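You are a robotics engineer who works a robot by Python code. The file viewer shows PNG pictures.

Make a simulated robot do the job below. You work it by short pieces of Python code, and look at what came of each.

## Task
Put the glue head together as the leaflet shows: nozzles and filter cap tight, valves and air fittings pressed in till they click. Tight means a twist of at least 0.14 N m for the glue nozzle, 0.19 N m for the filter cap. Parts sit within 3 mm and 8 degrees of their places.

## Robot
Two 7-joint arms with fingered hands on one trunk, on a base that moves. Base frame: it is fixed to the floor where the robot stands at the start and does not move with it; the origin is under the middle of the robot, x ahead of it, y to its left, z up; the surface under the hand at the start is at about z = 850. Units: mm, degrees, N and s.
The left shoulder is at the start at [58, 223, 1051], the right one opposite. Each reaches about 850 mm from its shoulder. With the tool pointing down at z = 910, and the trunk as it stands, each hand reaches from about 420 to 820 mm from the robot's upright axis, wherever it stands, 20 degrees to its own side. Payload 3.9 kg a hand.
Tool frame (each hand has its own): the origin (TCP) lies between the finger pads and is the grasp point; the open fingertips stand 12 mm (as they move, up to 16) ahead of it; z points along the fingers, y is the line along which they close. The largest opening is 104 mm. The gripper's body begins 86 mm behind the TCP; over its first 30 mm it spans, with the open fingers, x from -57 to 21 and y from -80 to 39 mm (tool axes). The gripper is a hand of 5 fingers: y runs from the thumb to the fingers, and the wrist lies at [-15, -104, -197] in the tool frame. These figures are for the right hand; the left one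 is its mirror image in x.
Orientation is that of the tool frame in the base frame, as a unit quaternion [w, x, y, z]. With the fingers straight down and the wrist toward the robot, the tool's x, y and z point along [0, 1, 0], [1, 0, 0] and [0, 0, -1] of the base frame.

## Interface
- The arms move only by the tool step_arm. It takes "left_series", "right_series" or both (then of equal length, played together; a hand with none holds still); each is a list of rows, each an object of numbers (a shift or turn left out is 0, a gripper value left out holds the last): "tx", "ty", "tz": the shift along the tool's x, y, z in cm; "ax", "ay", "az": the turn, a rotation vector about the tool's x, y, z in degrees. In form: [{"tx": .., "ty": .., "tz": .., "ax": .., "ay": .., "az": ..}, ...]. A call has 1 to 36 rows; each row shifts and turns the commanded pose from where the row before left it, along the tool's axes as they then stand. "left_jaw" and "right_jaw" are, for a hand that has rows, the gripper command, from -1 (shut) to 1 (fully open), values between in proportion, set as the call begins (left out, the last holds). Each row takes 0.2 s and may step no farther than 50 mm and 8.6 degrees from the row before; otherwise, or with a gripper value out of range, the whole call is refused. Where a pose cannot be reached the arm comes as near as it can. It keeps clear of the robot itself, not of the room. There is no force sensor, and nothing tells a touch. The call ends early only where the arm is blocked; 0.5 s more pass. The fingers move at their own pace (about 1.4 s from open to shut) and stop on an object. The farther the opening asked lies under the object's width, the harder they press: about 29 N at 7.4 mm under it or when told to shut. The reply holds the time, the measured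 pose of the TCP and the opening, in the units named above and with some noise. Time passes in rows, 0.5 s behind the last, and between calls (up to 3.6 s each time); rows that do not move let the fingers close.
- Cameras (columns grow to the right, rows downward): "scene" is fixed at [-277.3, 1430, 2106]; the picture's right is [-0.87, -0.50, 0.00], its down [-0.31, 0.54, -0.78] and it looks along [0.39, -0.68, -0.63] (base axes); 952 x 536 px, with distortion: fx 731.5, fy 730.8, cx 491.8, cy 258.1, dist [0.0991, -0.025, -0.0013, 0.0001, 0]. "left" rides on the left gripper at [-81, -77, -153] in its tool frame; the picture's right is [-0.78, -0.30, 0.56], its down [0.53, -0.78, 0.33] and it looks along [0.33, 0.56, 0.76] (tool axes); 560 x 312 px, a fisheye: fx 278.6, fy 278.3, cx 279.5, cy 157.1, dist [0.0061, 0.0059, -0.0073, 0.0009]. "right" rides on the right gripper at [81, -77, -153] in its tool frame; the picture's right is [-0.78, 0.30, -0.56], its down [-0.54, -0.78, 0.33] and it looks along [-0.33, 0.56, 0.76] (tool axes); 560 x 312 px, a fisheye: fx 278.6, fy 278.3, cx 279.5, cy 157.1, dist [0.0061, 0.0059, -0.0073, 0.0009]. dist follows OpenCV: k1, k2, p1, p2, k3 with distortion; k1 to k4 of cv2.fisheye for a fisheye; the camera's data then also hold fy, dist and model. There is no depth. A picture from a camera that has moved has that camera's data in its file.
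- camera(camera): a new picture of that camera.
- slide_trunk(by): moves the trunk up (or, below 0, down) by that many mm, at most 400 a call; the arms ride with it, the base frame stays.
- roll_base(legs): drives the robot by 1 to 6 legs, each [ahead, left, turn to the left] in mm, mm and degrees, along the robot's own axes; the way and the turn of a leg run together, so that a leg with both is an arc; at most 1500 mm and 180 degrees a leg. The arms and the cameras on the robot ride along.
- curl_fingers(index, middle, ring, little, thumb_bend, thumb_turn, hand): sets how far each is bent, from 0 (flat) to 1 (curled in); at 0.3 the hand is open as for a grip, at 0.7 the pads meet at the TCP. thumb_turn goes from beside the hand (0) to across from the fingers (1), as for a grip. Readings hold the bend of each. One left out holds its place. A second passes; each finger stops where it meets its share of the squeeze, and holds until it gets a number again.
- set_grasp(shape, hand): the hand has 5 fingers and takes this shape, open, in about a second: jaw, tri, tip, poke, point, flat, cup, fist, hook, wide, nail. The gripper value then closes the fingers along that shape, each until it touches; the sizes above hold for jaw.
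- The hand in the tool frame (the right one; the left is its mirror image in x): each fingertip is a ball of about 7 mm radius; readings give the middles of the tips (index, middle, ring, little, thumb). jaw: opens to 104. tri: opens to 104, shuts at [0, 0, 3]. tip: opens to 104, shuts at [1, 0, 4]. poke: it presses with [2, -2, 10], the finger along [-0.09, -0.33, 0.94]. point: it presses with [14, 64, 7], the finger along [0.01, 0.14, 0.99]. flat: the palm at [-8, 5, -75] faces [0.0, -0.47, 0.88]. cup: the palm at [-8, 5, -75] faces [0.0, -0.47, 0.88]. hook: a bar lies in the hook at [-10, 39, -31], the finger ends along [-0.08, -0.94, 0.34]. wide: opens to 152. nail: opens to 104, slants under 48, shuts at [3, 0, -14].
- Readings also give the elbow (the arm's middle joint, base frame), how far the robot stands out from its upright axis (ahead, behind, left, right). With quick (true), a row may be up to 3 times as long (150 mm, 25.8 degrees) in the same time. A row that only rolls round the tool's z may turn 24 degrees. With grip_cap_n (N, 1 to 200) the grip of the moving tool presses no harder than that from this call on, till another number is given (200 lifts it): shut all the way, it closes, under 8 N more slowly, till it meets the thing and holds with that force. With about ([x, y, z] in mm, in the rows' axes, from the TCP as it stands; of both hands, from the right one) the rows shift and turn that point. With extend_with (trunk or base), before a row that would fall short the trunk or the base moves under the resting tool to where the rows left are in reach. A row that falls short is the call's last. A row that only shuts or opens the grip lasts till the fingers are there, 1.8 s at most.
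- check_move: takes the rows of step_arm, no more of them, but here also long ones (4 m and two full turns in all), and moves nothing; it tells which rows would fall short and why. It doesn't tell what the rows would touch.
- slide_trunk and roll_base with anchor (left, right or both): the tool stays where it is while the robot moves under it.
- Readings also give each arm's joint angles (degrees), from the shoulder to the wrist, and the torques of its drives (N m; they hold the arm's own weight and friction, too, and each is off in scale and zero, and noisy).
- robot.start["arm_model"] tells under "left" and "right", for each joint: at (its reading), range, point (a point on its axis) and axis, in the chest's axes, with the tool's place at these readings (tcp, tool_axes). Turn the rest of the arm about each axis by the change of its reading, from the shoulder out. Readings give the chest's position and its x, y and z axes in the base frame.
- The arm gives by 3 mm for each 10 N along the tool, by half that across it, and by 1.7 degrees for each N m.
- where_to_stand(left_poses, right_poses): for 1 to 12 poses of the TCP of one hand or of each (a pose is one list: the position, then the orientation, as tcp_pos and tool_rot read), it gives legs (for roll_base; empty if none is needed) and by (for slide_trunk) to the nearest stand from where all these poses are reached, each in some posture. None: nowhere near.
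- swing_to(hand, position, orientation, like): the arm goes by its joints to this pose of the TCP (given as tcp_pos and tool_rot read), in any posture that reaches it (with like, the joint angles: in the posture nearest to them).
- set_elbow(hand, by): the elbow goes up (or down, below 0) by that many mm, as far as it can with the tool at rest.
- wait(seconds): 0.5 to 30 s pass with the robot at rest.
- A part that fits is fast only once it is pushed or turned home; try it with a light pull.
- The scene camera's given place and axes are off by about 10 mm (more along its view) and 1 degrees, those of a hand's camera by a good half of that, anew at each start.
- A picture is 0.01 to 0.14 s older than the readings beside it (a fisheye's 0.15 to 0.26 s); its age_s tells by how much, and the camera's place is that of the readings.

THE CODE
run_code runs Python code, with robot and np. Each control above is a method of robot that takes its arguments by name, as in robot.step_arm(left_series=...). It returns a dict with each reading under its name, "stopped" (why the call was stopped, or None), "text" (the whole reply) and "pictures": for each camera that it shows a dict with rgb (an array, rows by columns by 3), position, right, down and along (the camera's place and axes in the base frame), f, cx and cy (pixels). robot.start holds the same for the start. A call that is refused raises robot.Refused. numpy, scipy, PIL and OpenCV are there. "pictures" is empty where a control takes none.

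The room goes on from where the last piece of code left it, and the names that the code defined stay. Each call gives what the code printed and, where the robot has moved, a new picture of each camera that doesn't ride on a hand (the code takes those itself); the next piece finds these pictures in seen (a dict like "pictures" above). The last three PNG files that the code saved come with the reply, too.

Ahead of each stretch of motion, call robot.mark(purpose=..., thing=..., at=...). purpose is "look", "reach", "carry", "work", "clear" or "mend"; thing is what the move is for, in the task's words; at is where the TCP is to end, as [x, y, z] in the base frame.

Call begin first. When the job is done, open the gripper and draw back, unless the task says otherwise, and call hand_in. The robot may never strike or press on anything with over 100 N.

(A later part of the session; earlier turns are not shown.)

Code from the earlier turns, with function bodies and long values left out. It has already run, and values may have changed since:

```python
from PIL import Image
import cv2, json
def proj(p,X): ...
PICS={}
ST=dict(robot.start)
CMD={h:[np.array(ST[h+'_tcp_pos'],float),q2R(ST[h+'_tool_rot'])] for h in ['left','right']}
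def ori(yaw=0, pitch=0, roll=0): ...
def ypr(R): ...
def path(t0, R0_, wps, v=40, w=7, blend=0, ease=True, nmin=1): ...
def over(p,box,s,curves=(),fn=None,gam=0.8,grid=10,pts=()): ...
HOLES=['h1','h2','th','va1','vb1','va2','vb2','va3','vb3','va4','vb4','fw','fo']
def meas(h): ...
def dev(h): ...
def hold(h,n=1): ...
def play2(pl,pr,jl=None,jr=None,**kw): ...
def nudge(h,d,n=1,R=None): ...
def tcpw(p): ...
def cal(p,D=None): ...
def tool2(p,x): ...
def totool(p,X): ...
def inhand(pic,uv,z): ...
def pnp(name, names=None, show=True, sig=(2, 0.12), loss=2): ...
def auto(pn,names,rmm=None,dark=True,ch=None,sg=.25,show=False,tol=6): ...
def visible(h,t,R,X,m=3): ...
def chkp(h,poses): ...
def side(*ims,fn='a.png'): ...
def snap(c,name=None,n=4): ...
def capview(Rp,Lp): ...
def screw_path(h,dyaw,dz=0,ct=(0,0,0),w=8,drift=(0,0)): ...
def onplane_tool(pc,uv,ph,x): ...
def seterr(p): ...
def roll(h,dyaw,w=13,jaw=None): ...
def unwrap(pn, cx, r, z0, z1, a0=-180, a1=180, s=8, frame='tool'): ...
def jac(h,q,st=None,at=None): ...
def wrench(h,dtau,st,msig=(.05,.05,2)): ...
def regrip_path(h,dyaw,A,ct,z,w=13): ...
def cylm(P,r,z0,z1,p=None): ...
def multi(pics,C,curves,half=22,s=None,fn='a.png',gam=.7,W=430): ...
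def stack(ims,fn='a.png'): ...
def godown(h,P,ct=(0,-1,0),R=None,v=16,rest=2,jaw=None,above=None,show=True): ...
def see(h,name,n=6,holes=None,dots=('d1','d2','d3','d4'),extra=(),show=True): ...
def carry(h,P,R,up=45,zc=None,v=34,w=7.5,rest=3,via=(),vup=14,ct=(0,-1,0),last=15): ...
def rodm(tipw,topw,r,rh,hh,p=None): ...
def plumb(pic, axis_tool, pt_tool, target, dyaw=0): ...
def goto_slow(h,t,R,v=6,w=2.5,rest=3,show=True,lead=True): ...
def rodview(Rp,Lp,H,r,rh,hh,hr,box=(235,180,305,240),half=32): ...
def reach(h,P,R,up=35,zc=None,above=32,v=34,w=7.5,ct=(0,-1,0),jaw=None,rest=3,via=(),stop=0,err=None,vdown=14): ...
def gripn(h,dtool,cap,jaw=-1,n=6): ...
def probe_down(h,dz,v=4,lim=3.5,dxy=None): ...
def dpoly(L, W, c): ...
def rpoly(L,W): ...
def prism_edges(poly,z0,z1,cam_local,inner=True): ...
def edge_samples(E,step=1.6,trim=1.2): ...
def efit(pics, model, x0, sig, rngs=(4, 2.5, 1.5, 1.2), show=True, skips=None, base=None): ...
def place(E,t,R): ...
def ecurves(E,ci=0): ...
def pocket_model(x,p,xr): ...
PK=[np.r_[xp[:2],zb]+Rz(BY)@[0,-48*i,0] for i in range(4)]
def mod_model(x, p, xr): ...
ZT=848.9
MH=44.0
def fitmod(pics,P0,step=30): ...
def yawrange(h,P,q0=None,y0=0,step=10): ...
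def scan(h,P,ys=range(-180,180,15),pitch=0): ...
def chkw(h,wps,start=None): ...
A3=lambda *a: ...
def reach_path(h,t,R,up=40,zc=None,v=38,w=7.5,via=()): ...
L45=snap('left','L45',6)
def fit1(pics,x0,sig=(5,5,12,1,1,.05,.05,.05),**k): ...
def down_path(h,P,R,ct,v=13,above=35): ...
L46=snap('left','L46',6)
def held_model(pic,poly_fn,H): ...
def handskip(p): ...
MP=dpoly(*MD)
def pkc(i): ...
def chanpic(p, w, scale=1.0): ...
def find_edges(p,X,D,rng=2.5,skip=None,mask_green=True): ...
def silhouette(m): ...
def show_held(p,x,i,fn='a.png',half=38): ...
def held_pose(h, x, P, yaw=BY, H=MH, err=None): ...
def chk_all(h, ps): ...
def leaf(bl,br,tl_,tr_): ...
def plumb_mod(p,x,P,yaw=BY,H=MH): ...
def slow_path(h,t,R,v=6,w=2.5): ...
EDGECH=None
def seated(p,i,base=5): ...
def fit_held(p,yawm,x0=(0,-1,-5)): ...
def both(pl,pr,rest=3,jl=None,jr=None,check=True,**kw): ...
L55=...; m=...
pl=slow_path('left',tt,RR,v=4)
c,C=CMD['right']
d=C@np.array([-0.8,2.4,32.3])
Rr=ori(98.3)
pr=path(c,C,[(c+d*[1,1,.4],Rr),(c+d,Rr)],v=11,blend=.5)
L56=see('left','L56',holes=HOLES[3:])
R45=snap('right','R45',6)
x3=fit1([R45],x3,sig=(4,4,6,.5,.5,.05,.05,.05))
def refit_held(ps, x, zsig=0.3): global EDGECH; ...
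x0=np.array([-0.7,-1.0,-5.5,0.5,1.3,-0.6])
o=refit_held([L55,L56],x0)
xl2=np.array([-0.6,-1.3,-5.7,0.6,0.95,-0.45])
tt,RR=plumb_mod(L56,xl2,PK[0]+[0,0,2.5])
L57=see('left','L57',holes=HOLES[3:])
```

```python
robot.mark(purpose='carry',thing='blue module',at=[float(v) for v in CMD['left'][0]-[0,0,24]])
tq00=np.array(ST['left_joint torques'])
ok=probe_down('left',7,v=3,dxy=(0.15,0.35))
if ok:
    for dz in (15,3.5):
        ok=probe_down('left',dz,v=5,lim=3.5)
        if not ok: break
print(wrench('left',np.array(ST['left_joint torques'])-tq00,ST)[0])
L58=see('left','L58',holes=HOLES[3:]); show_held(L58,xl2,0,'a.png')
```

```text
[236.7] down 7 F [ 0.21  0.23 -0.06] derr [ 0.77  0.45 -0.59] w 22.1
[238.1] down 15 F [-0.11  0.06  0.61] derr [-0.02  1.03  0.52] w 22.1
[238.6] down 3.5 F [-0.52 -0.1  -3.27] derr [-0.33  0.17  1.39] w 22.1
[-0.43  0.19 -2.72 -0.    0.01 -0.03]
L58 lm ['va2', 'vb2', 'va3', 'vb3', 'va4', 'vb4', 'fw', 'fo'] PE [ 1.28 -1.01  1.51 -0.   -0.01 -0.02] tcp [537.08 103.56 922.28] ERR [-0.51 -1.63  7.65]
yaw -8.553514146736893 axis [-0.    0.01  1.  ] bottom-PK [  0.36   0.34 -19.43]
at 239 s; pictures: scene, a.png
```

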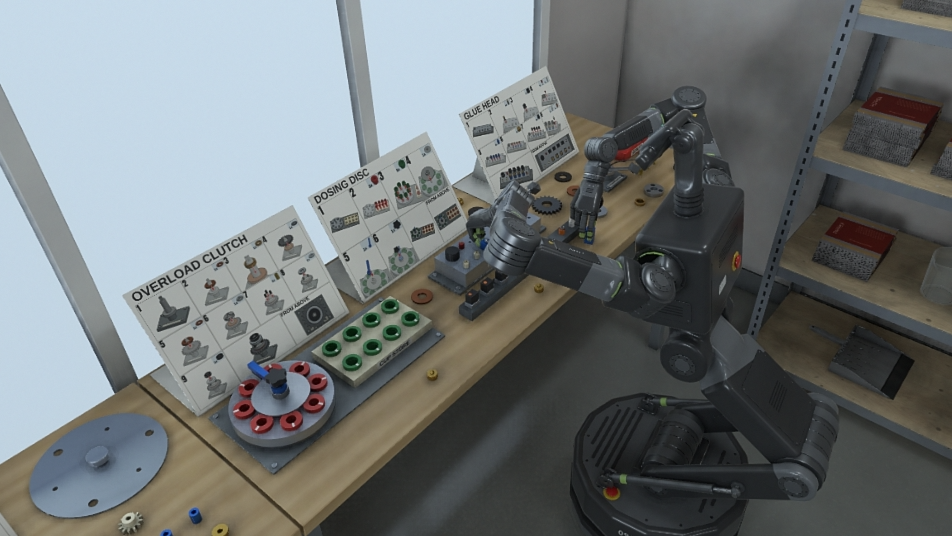

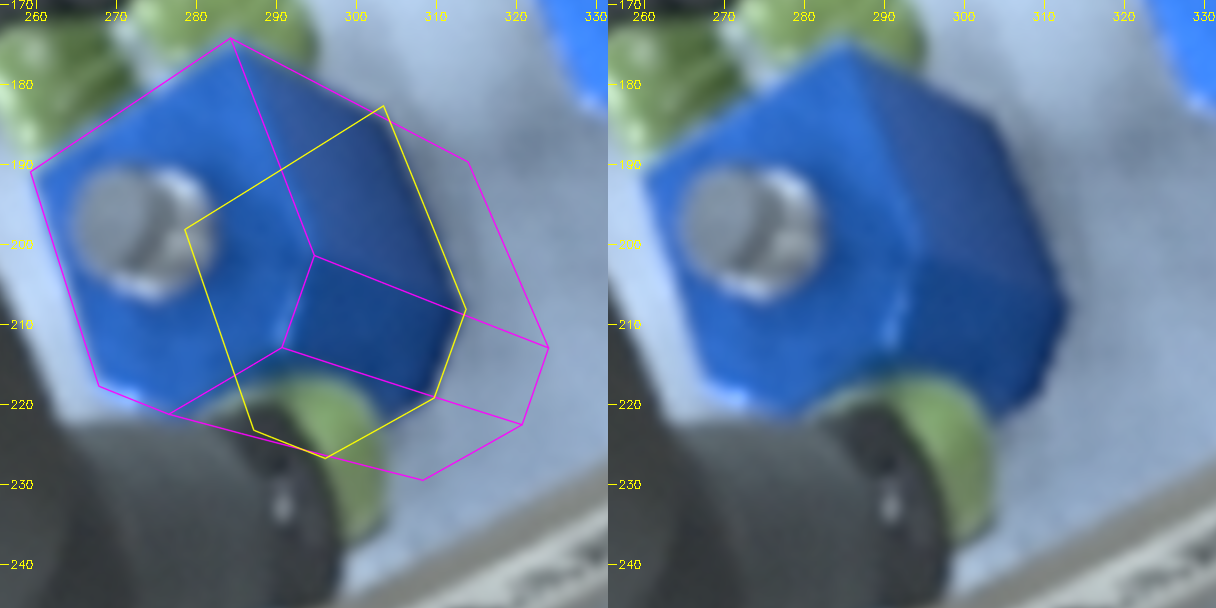

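```python
robot.mark(purpose='clear',thing='blue module',at=[float(v) for v in CMD['left'][0]+[0,0,50]])
pl=nudge('left',[0,0,1.5],1)*4; pr=nudge('right',CMD['right'][1]@np.array([.3,.6,0]),1)*4
play2(pl,pr,jl=-0.1,jr=-1,grip_cap_n=12)
L59=see('left','L59',holes=HOLES[3:]); R46=snap('right','R46',6)
b=seated(L59,0); b2=seated(L59,1); b3=seated(L59,3)
xr3,a=fit_held(R46,99.5)
Image.fromarray(np.vstack([np.hstack([a,b]),np.hstack([b2,b3])])).save('a.png')
NZ={'n1':[345,70],'n2':[362,128],'n3':[430,520],'n4':[750,-100]}
for k,v in NZ.items():
    c=[]
    for name,p in PICS.items():
        if p['cam']=='scene': continue
        X=np.r_[v,860]; q=cal(p); d=X-q['position']
        if d@q['along']<=0: continue
        uv=proj(q,X)[0]
        if 10<uv[0]<550 and 10<uv[1]<302:
            t,R=tcpw(p)
            if visible(p['cam'],t,R,[X],5)[0]: c.append((round(np.linalg.norm(d)),name,round(np.degrees(np.arcsin(-d[2]/np.linalg.norm(d))))))
    print(k,sorted(c)[:14])
```

```text
[239.8] left tcp [536.1 103.  920.8] ypr [-9.24  1.22  0.02] err [-1.49 -2.19  4.67] rerr [-0.28 -0.12  0.06] w 44.7 stopped None
    q [133.3, 34.9, -119.3, 111.6, 74.5, -56.7, 73.9] tq [13.69, -0.82, 6.08, -3.12, -0.54, 0.19, -0.02]
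[239.8] right tcp [ 339.3 -127.5  887.3] ypr [98.83 -0.02 -0.23] err [-0.89 -1.92  0.1 ] rerr [ 0.02 -0.23  0.53] w 21.2 stopped None
    q [126.7, 58.7, -113.7, 128.2, 125.0, -51.8, -43.2] tq [11.02, -2.5, 5.44, -1.52, 0.57, 0.49, -0.08]
L59 lm ['va2', 'vb2', 'va3', 'vb3', 'va4', 'vb4', 'fw', 'fo'] PE [ 1.27 -1.05 -0.11 -0.02 -0.    0.02] tcp [536.41 103.37 920.22] ERR [-1.18 -1.82  4.09]
fit [534.67 102.54  -9.41 927.88 903.4   27.58  23.12   5.84] n 110 inl 92
fit [526.86  54.83 -10.1  928.91 903.4   26.49  23.12   5.6 ] n 128 inl 102
fit [512.09 -38.91  -7.35 928.53 903.4   26.71  23.32   5.6 ] n 116 inl 108
fit [ 2.06 -4.21 -8.82  1.95  0.15 -0.1 ] n 97 inl 88
n1 [(190, 'R21', 78), (190, 'R22', 78), (196, 'R31', 89), (269, 'R19', 81), (269, 'R20', 81), (340, 'R46', 31), (342, 'R45', 31), (351, 'L51', 38), (352, 'L50', 38), (361, 'R44', 35), (363, 'L49', 40), (366, 'L48', 41), (370, 'L10', 67), (370, 'L9', 67)]
n2 [(196, 'R27', 87), (203, 'R31', 74), (284, 'R20', 69), (285, 'R19', 69), (353, 'L10', 75), (353, 'L22', 39), (353, 'L9', 75), (354, 'L8', 75), (354, 'L8b', 75), (354, 'L8c', 75), (358, 'L27', 38), (358, 'L31', 38), (358, 'L33', 38), (359, 'L32', 38)]
n3 [(206, 'L46', 64), (272, 'L45', 68), (509, 'L21', 26), (509, 'L29', 26), (510, 'L24', 26), (533, 'L20', 30), (623, 'L50', 20), (623, 'L51', 20), (624, 'R10', 34), (624, 'R9', 34), (625, 'R7', 34), (625, 'R8', 34), (625, 'R8b', 34), (625, 'R8c', 34)]
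n4 [(458, 'L15', 30), (464, 'R22', 24), (466, 'R21', 23), (468, 'L14', 32), (476, 'L13', 33), (477, 'L12', 33), (480, 'R31', 24), (481, 'L11', 34), (493, 'R27', 23), (504, 'R19', 32), (505, 'R20', 32), (626, 'L10', 33), (626, 'L8', 33), (626, 'L8b', 33)]
at 240 s; pictures: scene, a.png
```

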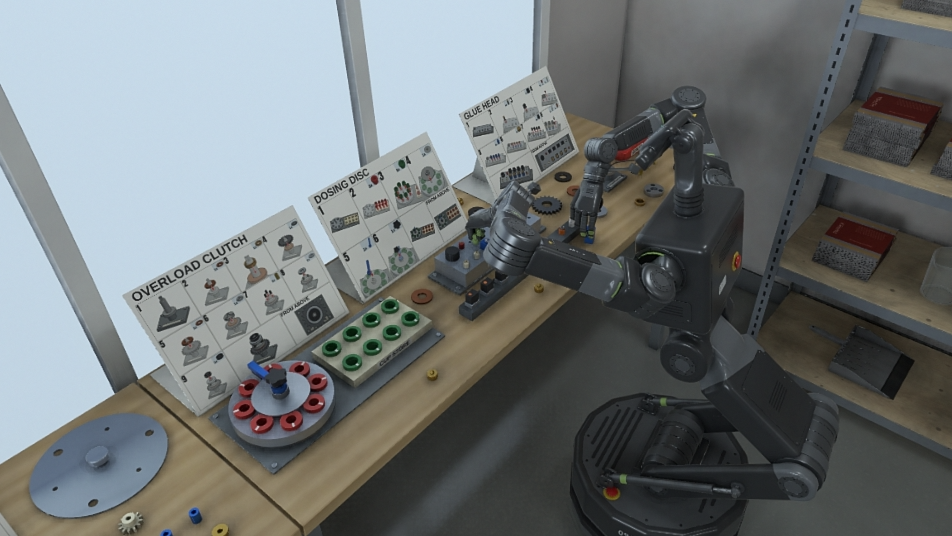

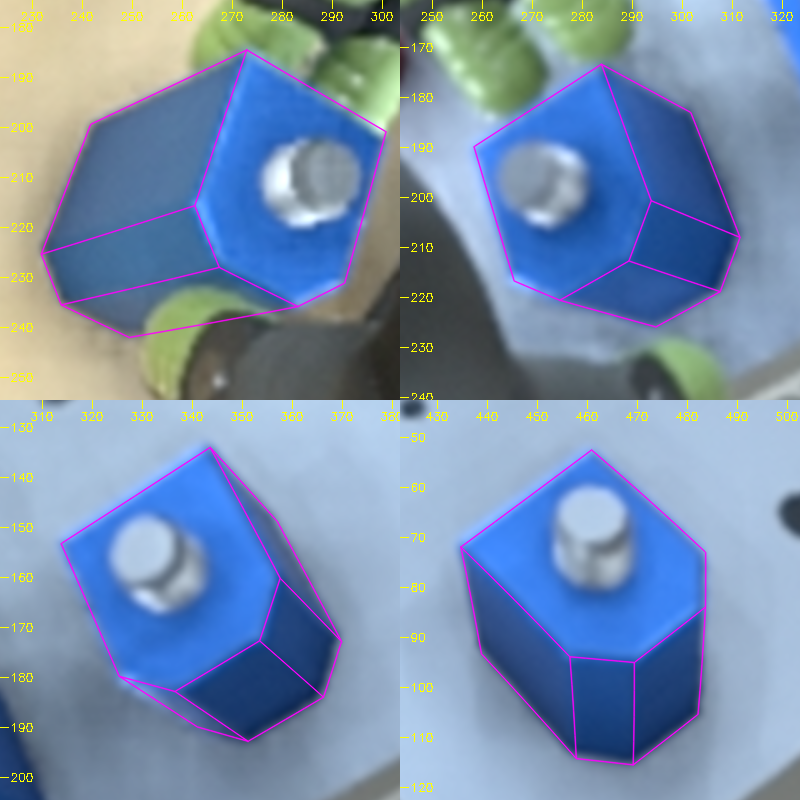

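```python
a=multi(['R21','R31','R46','L51'],[345,70,858],[],half=30,fn=None,W=300)
b=multi(['R27','R31','R46','L22'],[362,128,858],[],half=30,fn=None,W=300)
c=multi(['L46','L45','L21','L20'],[430,520,858],[],half=30,fn=None,W=300)
d=multi(['L15','R22','L59','L56'],[750,-100,858],[],half=34,fn=None,W=300)
def vst(ims):
    W=max(i.shape[1] for i in ims); return np.vstack([np.pad(i,((0,4),(0,W-i.shape[1]),(0,0))) for i in ims])
Image.fromarray(vst([a,b,c,d])).save('a.png')
Image.fromarray(cv2.resize(L59['rgb'],None,fx=2,fy=2,interpolation=cv2.INTER_CUBIC)).save('b.png')
```

```text
Traceback (most recent call last):
  File "code103", line 1, in <module>
    a=multi(['R21','R31','R46','L51'],[345,70,858],[],half=30,fn=None,W=300)
  File "code58", line 17, in multi
    p=cal(pn); uv=proj(p,C)[0]; k=278.6/np.linalg.norm(np.array(C)-p['position']); hh=max(int(half*k),8)
  File "code32", line 51, in cal
    d=(D or DEL)[p['cam']]; q=dict(p); R=camR(p)
                 ~^^^^^^^
TypeError: string indices must be integers, not 'str'
at 240 s; pictures: none, as the robot has not moved
```

```python
def PP(*n): return [PICS[k] for k in n]
a=multi(PP('R21','R31','R46','L51'),[345,70,858],[],half=30,fn=None,W=300)
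b=multi(PP('R27','R31','R46','L22'),[362,128,858],[],half=30,fn=None,W=300)
c=multi(PP('L46','L45','L21','L20'),[430,520,858],[],half=30,fn=None,W=300)
d=multi(PP('L15','R22','L59','L56'),[750,-100,858],[],half=34,fn=None,W=300)
def vst(ims):
    W=max(i.shape[1] for i in ims); return np.vstack([np.pad(i,((0,4),(0,W-i.shape[1]),(0,0))) for i in ims])
Image.fromarray(vst([a,b,c,d])).save('a.png')
Image.fromarray(cv2.resize(L59['rgb'],None,fx=2,fy=2,interpolation=cv2.INTER_CUBIC)).save('b.png')
```

```text
at 240 s; pictures: a.png, b.png
```

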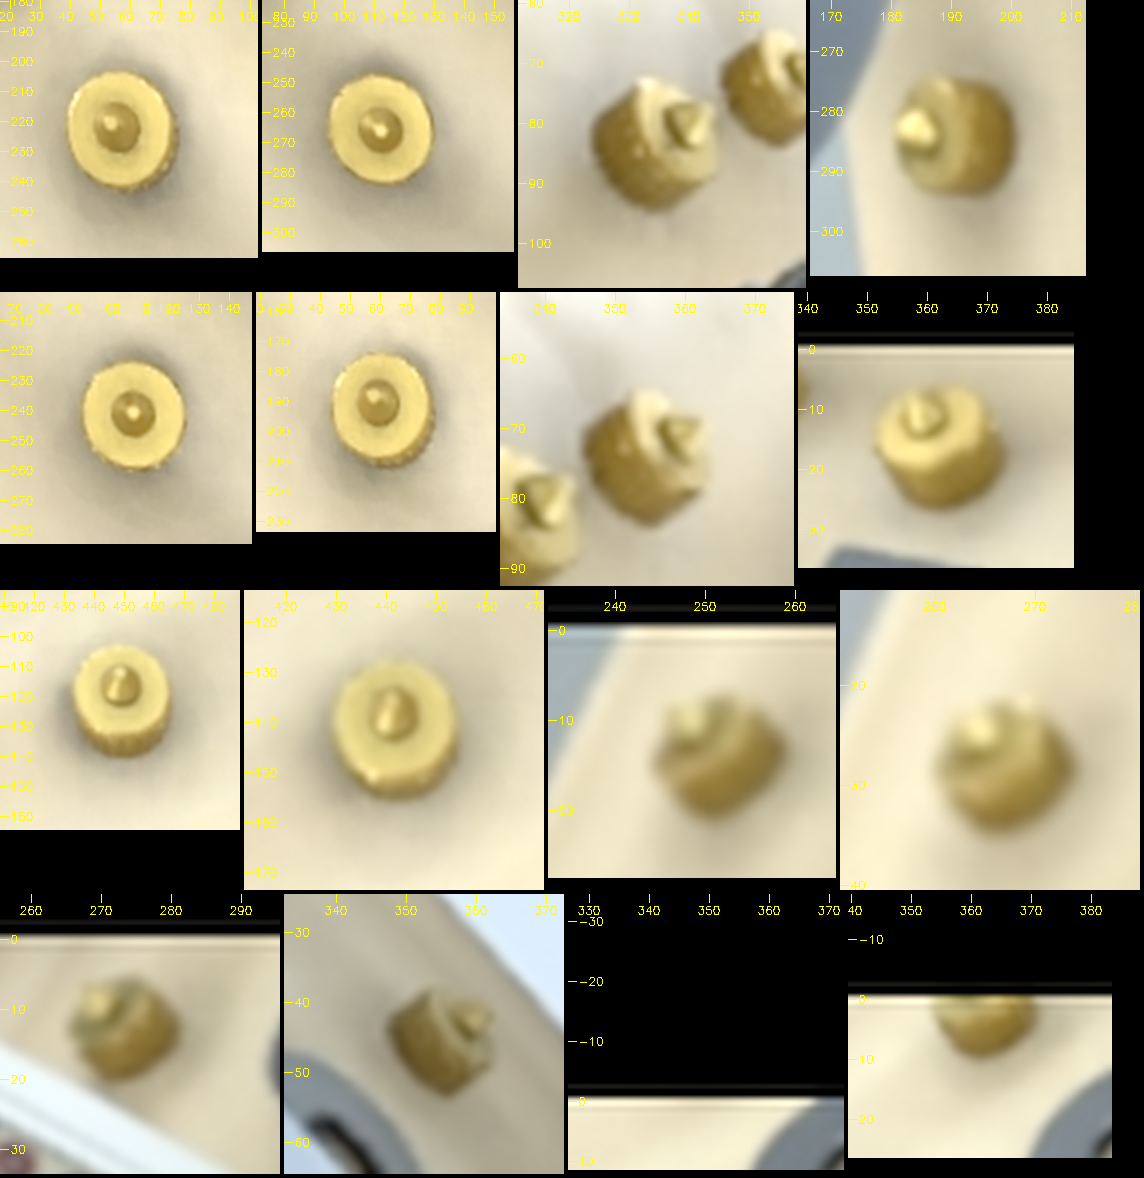

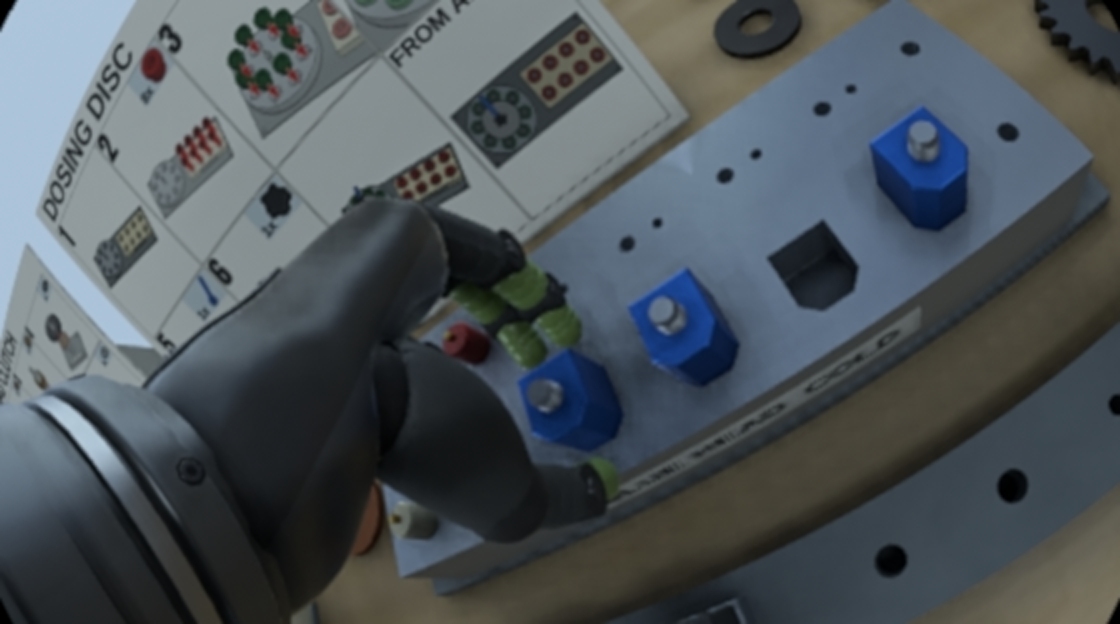

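```python
def cyl_edges(T,B,r,Tr,Br,rr,cam,n=None,bottom=True,top=True,M=None):
    # top centre T, bottom centre B; visibility from the reference Tr,Br,rr
    n=n or max(8,int(2*np.pi*rr/3.6)); k=1/np.sqrt(np.cos(np.pi/n))**1.6
    def fr(T,B):
        d=(T-B)/np.linalg.norm(T-B); v=cam-(T+B)/2; a=v-d*(v@d); a/=np.linalg.norm(a); return d,a,np.cross(d,a)
    d,a,b=fr(T,B); dr,ar,br=fr(Tr,Br); rho=(cam-Tr)@ar; E=[]
    th=np.linspace(-np.pi,np.pi,n+1); P=lambda C,t,r_:C+r_*(np.cos(t)*a+np.sin(t)*b)
    if top: E+=[('t',P(T,th[i],r*k),P(T,th[i+1],r*k)) for i in range(n)]
    if rho>rr*1.6:
        t0=np.arccos(rr/rho); nb=max(2,int(n*t0/np.pi)); tb=np.linspace(-t0,t0,nb+1)
        if bottom: E+=[('b',P(B,tb[i],r*k),P(B,tb[i+1],r*k)) for i in range(nb)]
        E+=[('v',P(T,s*t0,r),P(B,s*t0,r)) for s in (1,-1)]
    return E
def cyl_model(x,p,xr):  # x,y,ztop,zbot,r
    f=lambda x:(np.r_[x[:2],x[2]],np.r_[x[:2],x[3]],x[4])
    return cyl_edges(*f(x),*f(xr),p['position'])
def cshow(pics,x,half=22,W=300): return multi(pics,[x[0],x[1],(x[2]+x[3])/2],lambda q:ecurves(cyl_model(x,q,x)),half=half,fn=None,W=W)
ims=[]; NX={}
for k,names,x0 in (('n1',('R21','R31','R46','L51'),[345,70]),('n2',('R27','R31','R46','L22'),[362,128]),('n3',('L46','L45','L21','L20'),[431,521]),('n4',('L15','R22','L14','R20'),[750,-100])):
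    ps=PP(*names); x,_=efit(ps,cyl_model,x0+[ZT+15,ZT,11.7],[4,4,2,.5,1],rngs=(5,3,2,1.5)); NX[k]=x; ims.append(cshow(ps,x))
Image.fromarray(vst(ims)).save('a.png')
```

```text
fit [344.03  71.5  862.02 848.47  11.44] n 236 inl 172
fit [363.63 127.2  862.1  848.17  11.38] n 246 inl 180
fit [432.57 517.75 862.15 846.76  11.32] n 259 inl 169
fit [ 759.74 -107.08  860.67  848.43   11.81] n 280 inl 219
at 240 s; pictures: a.png
```

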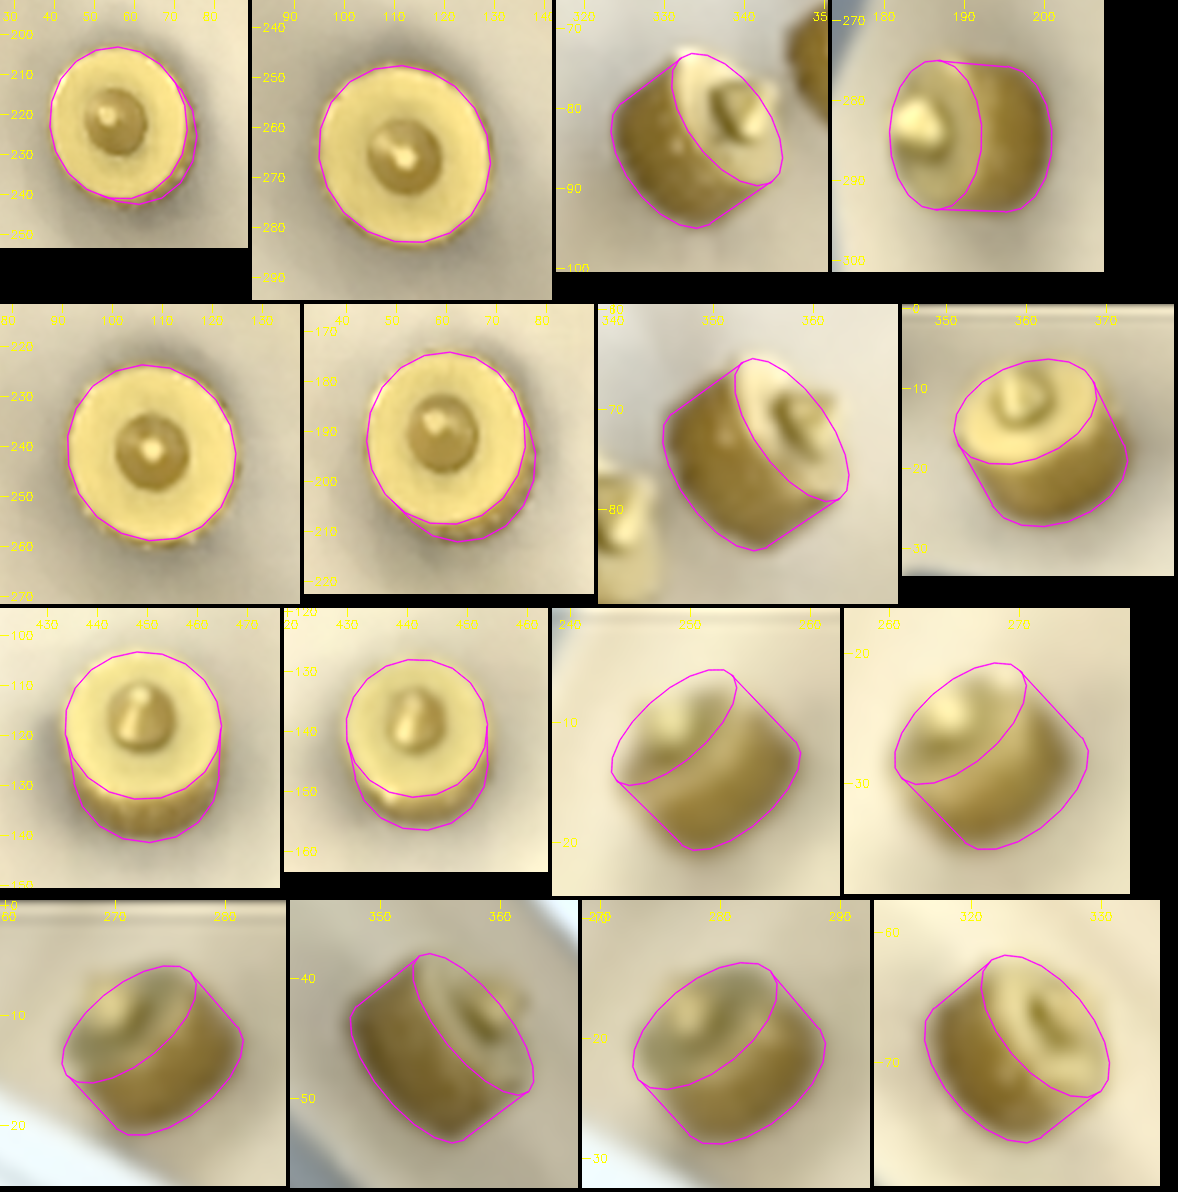

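```python
ims=[]; SX={}
for i,names in ((0,('L59','L58')),(1,('L59','L57','L55','L51')),(3,('L59','L57','L55','R43'))):
    ps=PP(*names); x,_=efit(ps,cyl_model,list(PK[i][:2])+[935.5,927.5,4.6],[1,1,1.5,.7,.5],rngs=(2,1.5,1.2)); SX[i]=x; ims.append(cshow(ps,x,half=12,W=280)); print(x[:2]-PK[i][:2])
o=refit_held([R46],np.array([0.3,-1.2,-5.7,1.5,0,0]),zsig=.1); xr3=o[0][0]
m,frame=held_model(R46,MP,MH); q=cal(R46); uv=proj(q,tool2(R46,[0,0,18]))[0]
ims.append(over(q,(uv[0]-40,uv[1]-40,uv[0]+40,uv[1]+40),5,ecurves(m(xr3,q,xr3))))
Image.fromarray(vst(ims)).save('a.png')
Image.fromarray(np.hstack([L45['rgb'],L46['rgb']])).save('b.png')
```

```text
fit [535.93 103.19 934.59 927.94   5.05] n 49 inl 32
[0.52 0.64]
fit [528.16  55.1  934.66 927.98   4.89] n 94 inl 74
[ 0.29 -0.05]
fit [513.1  -39.62 936.7  926.55   4.12] n 113 inl 79
[0.29 0.05]
fit [-0.2  -2.39 -5.73  1.1   0.83  1.81] n 68 inl 63
fit [-0.15 -2.72 -5.76  1.56  0.58  1.83] n 86 inl 75
at 240 s; pictures: a.png, b.png
```

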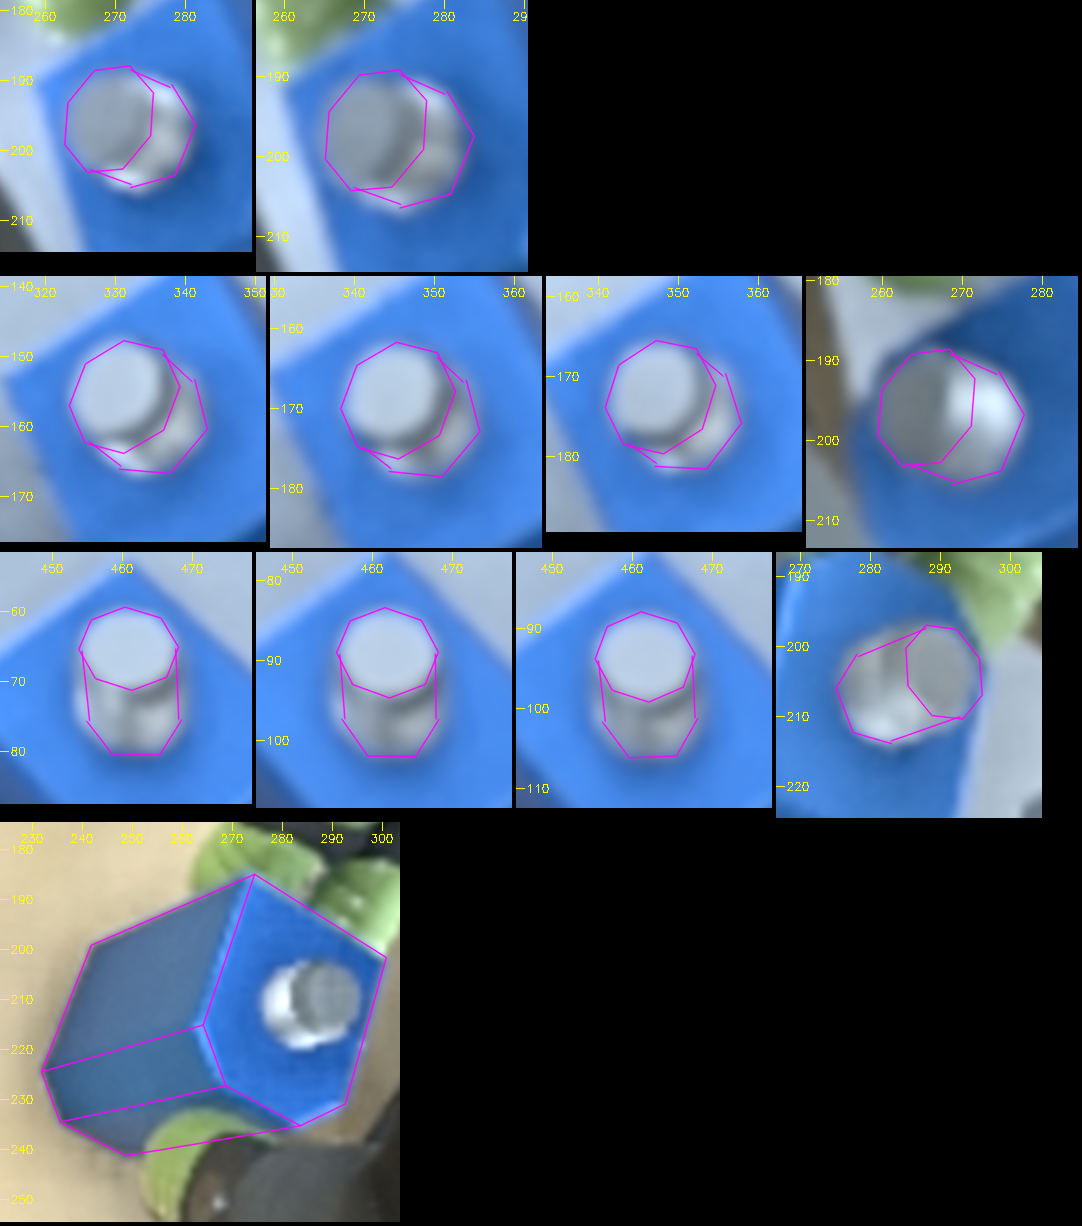

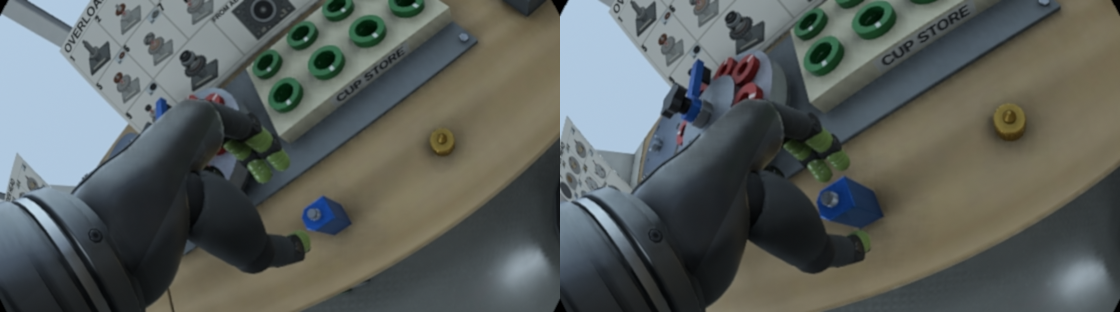

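```python
ZN=ZT+13.5
tr,Rr=held_pose('right',xr3,PK[2]+[0,0,9],err=[-1.5,-2,0.5]); print(tr,ypr(Rr))
c,C=CMD['right']
pr=path(c,C,[(c+[0,0,28],C)],v=14,ease=False); pr[0]=(c+(pr[0][0]-c)*.5,C)
pr+=path(*pr[-1],[(np.array([345,-122,985.]),ori(85)),(np.r_[tr[:2]-[15,10],988],ori(0)),(np.r_[tr[:2],975],Rr),(tr,Rr)],v=22,w=7.0,blend=1.2)
pr=hold('right',3)+pr
c,C=CMD['left']; Rl=ori(60); tl=np.r_[NX['n3'][:2],ZN+28]-Rl@np.array([0,-1,0])-np.array([0,-1,3])
pl=path(c,C,[(c+[0,0,38],C)],v=16,ease=False); pl[0]=(c+(pl[0][0]-c)*.5,C)
pl+=path(*pl[-1],[(np.array([515,150,972.]),ori(0)),(np.r_[tl[:2],950],Rl),(tl,Rl)],v=34,w=7.5,blend=1.5)
print(len(pl),len(pr))
robot.mark(purpose='carry',thing='blue module',at=[float(v) for v in tr])
if both(pl,pr):
    R47=see('right','R47',holes=HOLES[3:]); L60=snap('left','L60',6)
    o=refit_held([R47],xr3,zsig=.1); xr3=o[0][0]; show_held(R47,xr3,2,'a.png')
    xn,_=efit([L60],cyl_model,list(NX['n3'][:2])+[ZT+13.4,ZT,11.5],[4,4,.3,.3,.2],rngs=(5,3,2,1.5)); print(totool(L60,np.r_[xn[:2],ZN]))
    Image.fromarray(cshow([L60],xn,W=500)).save('b.png')
    Image.fromarray(np.hstack([L60['rgb'],R47['rgb']])).save('c.png')
```

```text
[524.28   9.33 950.18] [-10.12   0.83  -1.81]
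19 25
[246.3] left tcp [433.4 519.1 891.2] ypr [59.87  0.03 -0.11] err [ 0.33 -0.51  3.8 ] rerr [-0.03 -0.11 -0.13] w 46.5 stopped None
    q [140.6, 87.9, -123.7, 114.6, 57.1, -92.3, 83.6] tq [6.19, -8.75, 6.57, -0.16, -0.63, 0.0, 0.05]
[246.3] right tcp [523.3   8.9 950. ] ypr [-9.8   0.91 -2.12] err [-0.98 -0.43 -0.18] rerr [-0.32 -0.03  0.31] w 19.5 stopped None
    q [138.8, 8.6, -117.1, 99.2, 87.3, -70.7, 97.4] tq [15.28, 3.14, 4.86, -4.07, -0.73, -0.12, 0.0]
R47 lm ['va1', 'vb1', 'va2', 'vb2', 'va3', 'vb4', 'd4'] PE [-0.67  0.46 -0.37 -0.    0.01 -0.09] tcp [522.72   8.45 949.99] ERR [-1.56 -0.87 -0.19]
fit [ 0.27 -0.65 -5.74 -1.28  2.62  0.56] n 66 inl 64
fit [ 0.13 -1.49 -5.77 -0.61  1.77  1.33] n 110 inl 95
yaw -11.088200514619933 axis [0.03 0.02 1.  ] bottom-PK [0.28 0.46 8.35]
fit [433.45 517.21 861.16 848.98  12.17] n 74 inl 55
[-0.99 -1.23 29.66]
at 246 s; pictures: scene, a.png, b.png, c.png
```

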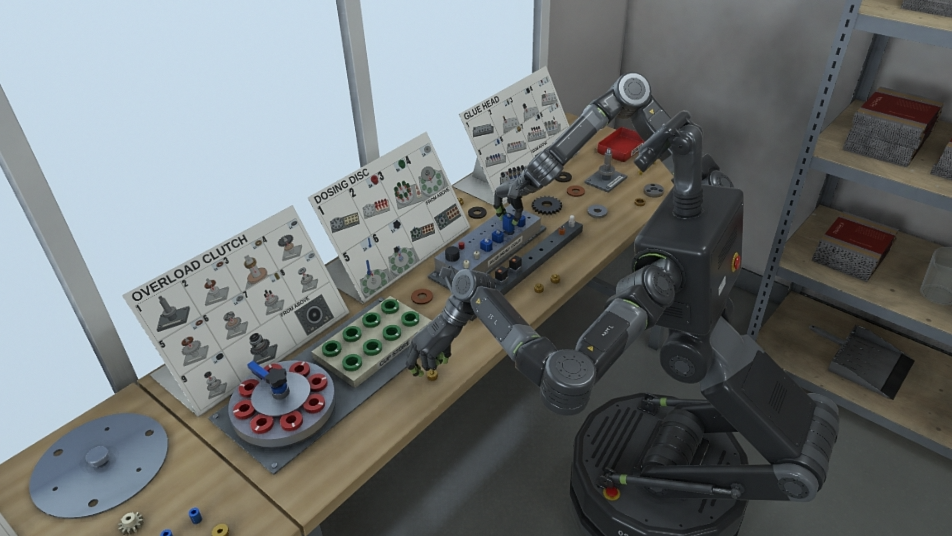

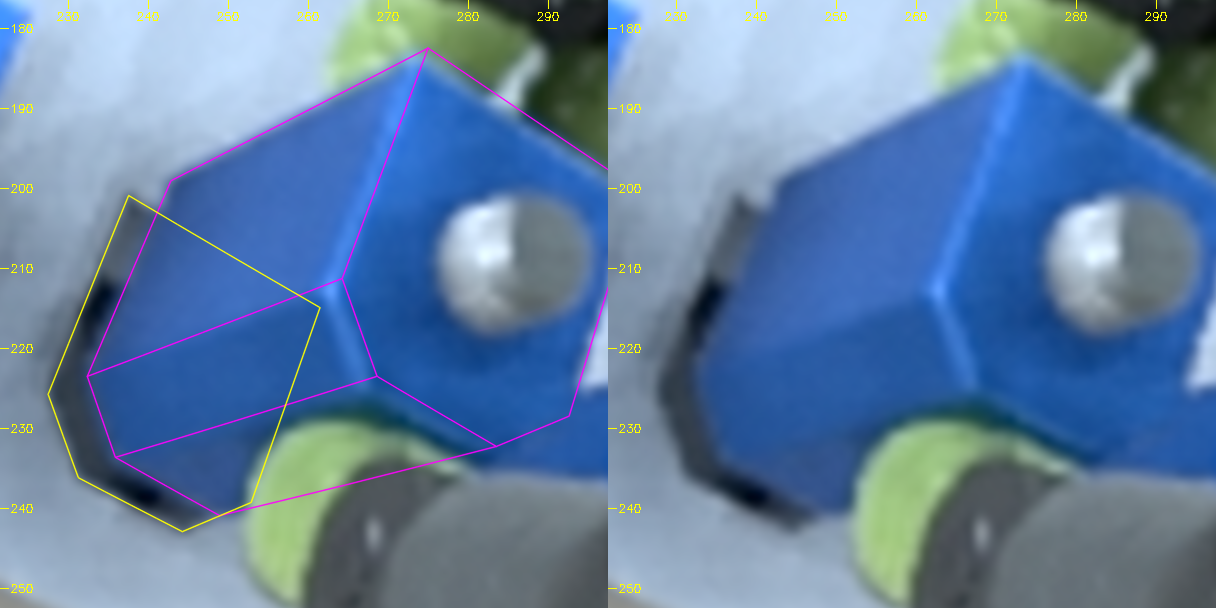

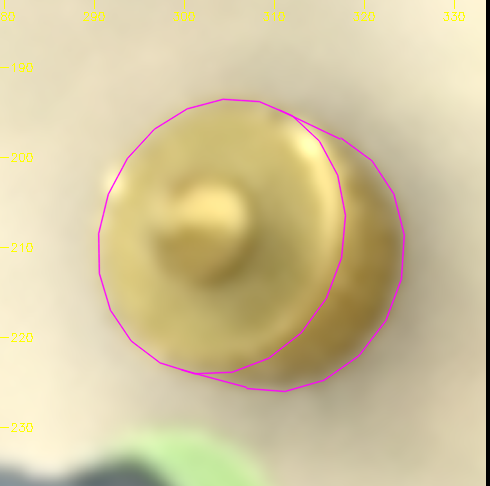

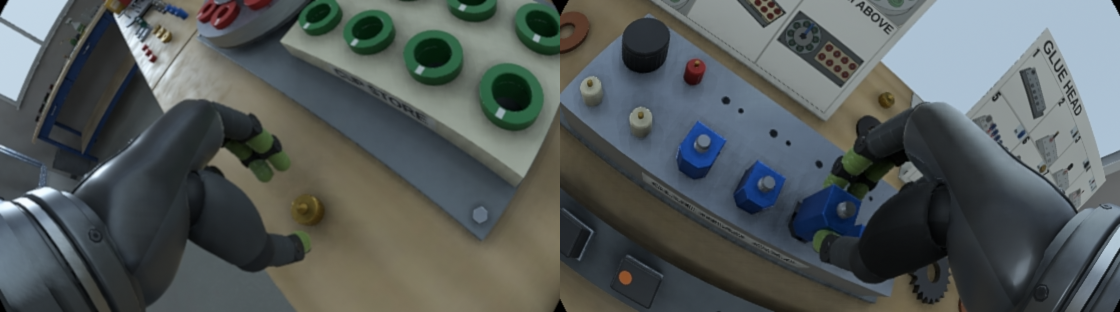

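```python
m,frame=held_model(R47,MP,MH)
xr3,_=efit([R47],m,[0.6,-1.9,-5.77,-0.6,1.5,0.8],[1,1,.1,1.5,1.5,1.5],rngs=(1.5,1.2,1.2))
def show_held(p,x,i,fn='a.png',half=42):
    m,frame=held_model(p,MP,MH); q=cal(p); uv=proj(q,tool2(p,[0,-1,12]))[0]
    a=over(q,(uv[0]-half,uv[1]-half,uv[0]+half,uv[1]+half),7,ecurves(m(x,q,x),0)+[(c,2) for c,_ in pkc(i)])
    b=over(q,(uv[0]-half,uv[1]-half,uv[0]+half,uv[1]+half),7,[])
    Image.fromarray(np.hstack([a,b])).save(fn)
    o,M=frame(x); t,R=tcpw(p); W=R@M; print('yaw',np.degrees(np.arctan2(W[1,0],W[0,0])),'axis',W[:,2],'bottom-PK',t+R@(o-M[:,2]*MH)-PK[i])
show_held(R47,xr3,2)
```

```text
fit [ 0.14 -1.81 -5.84 -0.63  1.29  1.36] n 120 inl 93
yaw -10.391996417695744 axis [0.01 0.01 1.  ] bottom-PK [0.23 0.97 8.41]
at 246 s; pictures: a.png
```

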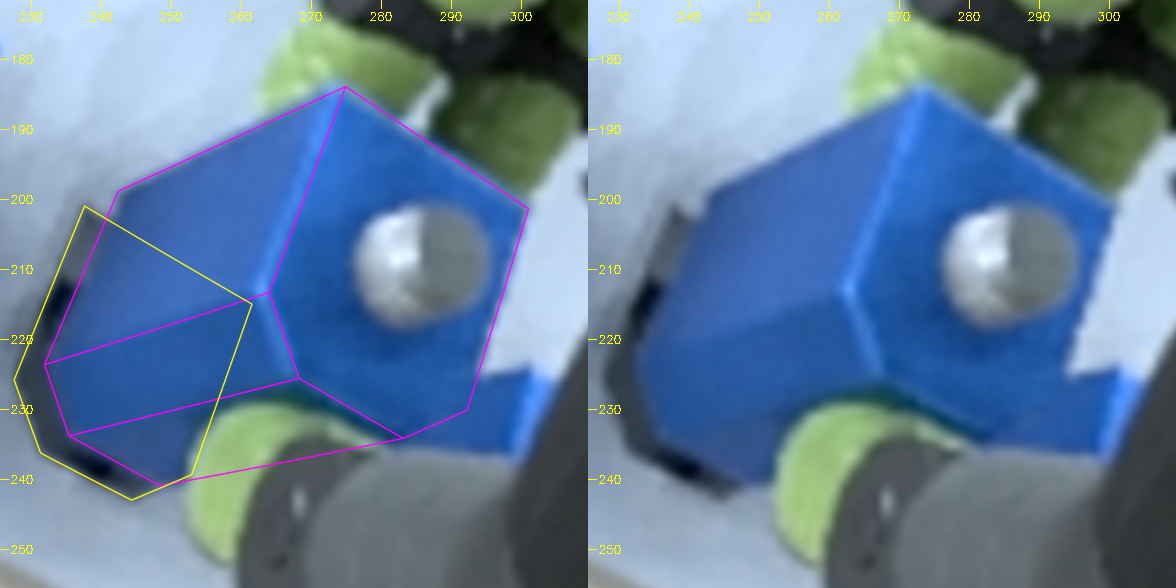

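```python
tt,RR=plumb_mod(R47,xr3,PK[2]+[0,0,2.5]); print(ypr(RR),tt-CMD['right'][0]); pr=slow_path('right',tt,RR,v=3)
c,C=CMD['left']; d=C@np.array([-1.0,-0.2,29.0])
pl=path(c,C,[(c+d*[1,1,.4],C),(c+d,C)],v=10,blend=.5)
robot.mark(purpose='carry',thing='blue module',at=[float(v) for v in tt-[0,0,23]])
both(pl,pr,check=False,jl=-0.22)
R48=see('right','R48',holes=HOLES[3:]); L61=snap('left','L61',6)
show_held(R48,xr3,2,'a.png')
xn,_=efit([L61],cyl_model,list(xn[:2])+[ZT+13.2,ZT,11.7],[4,4,.3,.3,.2],rngs=(4,3,2,1.5)); print(totool(L61,np.r_[xn[:2],ZT]),tcpw(L61)[0],meas('left')[0])
Image.fromarray(cshow([L61],xn,W=600,half=32)).save('b.png')
```

```text
[-8.77  1.15 -1.22] [-0.5  -1.27 -5.9 ]
[247.9] left tcp [434.2 518.2 863.2] ypr [59.87  0.03 -0.11] err [ 0.36 -0.74  4.8 ] rerr [-0.03 -0.11 -0.13] w 40.2 stopped None
    q [136.8, 88.1, -125.3, 114.9, 54.7, -88.4, 86.5] tq [7.63, -7.33, 6.84, -0.14, -0.67, -0.01, -0.02]
[247.9] right tcp [522.7   7.9 946.6] ypr [-8.59  1.3  -1.12] err [-1.08 -0.15  2.32] rerr [ 0.08 -0.16  0.18] w 19.4 stopped None
    q [138.4, 9.5, -117.3, 100.8, 85.5, -69.2, 98.2] tq [15.93, 2.28, 4.86, -4.06, -0.68, -0.17, 0.02]
R48 lm ['va1', 'vb1', 'va2', 'vb2', 'va3', 'vb4', 'd4'] PE [-0.61 -0.22 -0.37  0.06 -0.01 -0.08] tcp [522.76   6.81 944.88] ERR [-1.02 -1.24  0.6 ]
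yaw -9.17852861475139 axis [-0.   -0.01  1.  ] bottom-PK [ 0.55 -0.17  3.3 ]
fit [433.02 518.58 862.13 848.89  11.9 ] n 70 inl 53
[ 1.14  0.   14.3 ] [433.94 518.02 863.2 ] [433.68 517.83 863.2 ]
at 248 s; pictures: scene, a.png, b.png
```

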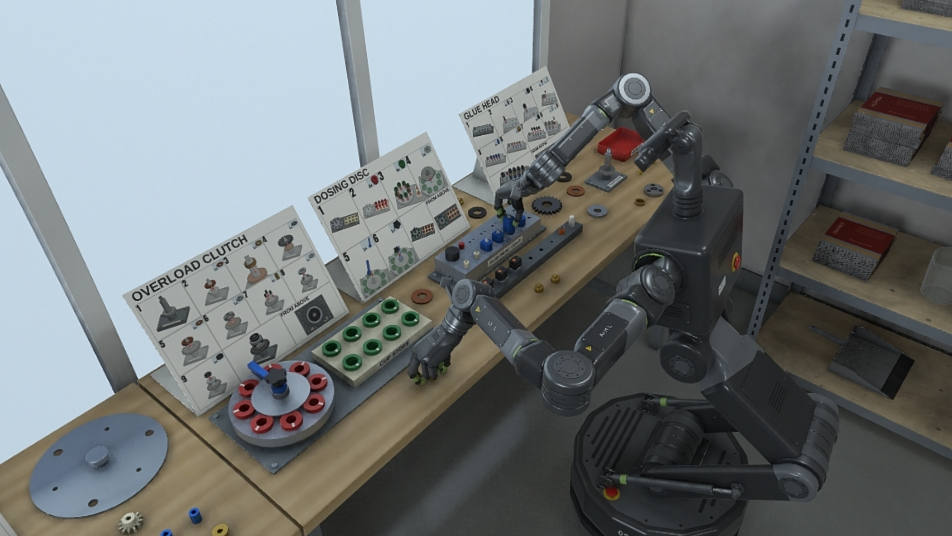

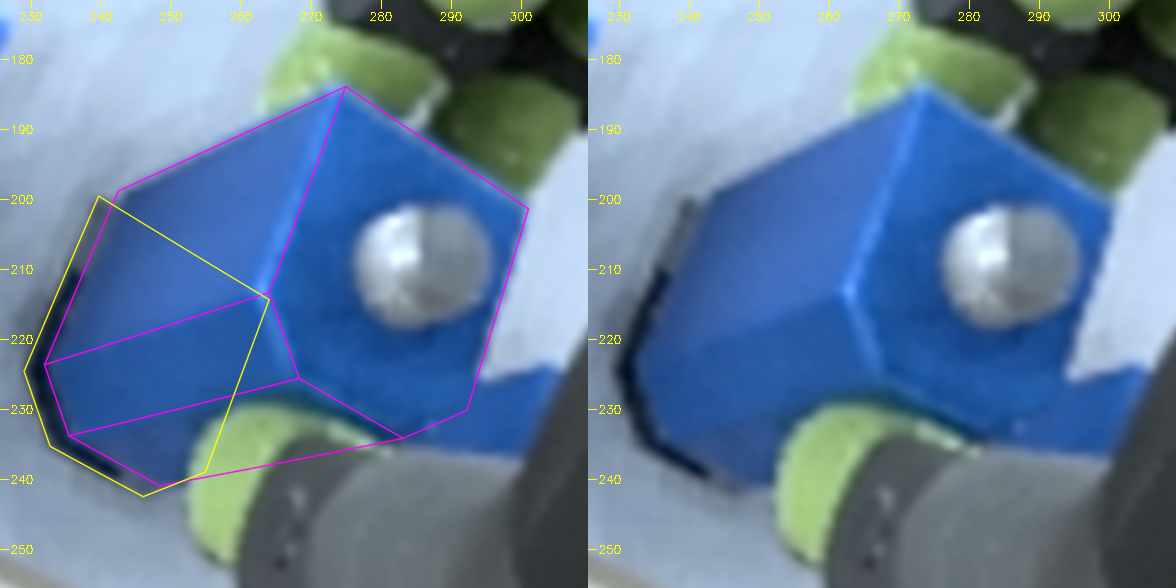

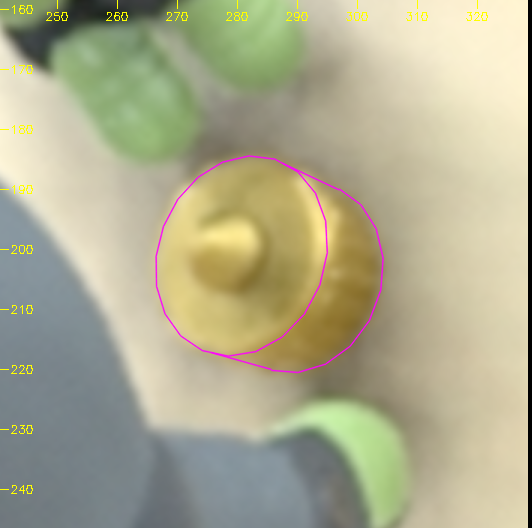

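```python
tq00=np.array(ST['right_joint torques'])
ok=probe_down('right',7,v=3,dxy=(-0.55,0.35))
if ok:
    for dz in (15,3.5):
        ok=probe_down('right',dz,v=5,lim=3.5)
        if not ok: break
print(wrench('right',np.array(ST['right_joint torques'])-tq00,ST)[0])
R49=see('right','R49',holes=HOLES[3:]); show_held(R49,xr3,2,'a.png')
```

```text
[249.3] down 7 F [-0.55 -0.2  -0.48] derr [-0.05 -1.49 -0.18] w 19.0
[250.7] down 15 F [-2.88 -0.3  -0.01] derr [-0.04  0.77  0.81] w 19.0
[251.3] down 3.5 F [ 2.59  1.85 -1.73] derr [-0.67 -0.06 -0.5 ] w 19.0
[-0.9   1.33 -2.08 -0.01 -0.02 -0.08]
R49 lm ['va1', 'vb1', 'va2', 'vb2', 'd4'] PE [ 0.38 -0.6   2.38  0.03 -0.02 -0.01] tcp [521.93   6.46 922.5 ] ERR [-1.3  -1.94  3.72]
yaw -9.224407152179493 axis [-0.   -0.01  1.  ] bottom-PK [ -0.23  -0.5  -19.09]
at 251 s; pictures: scene, a.png
```

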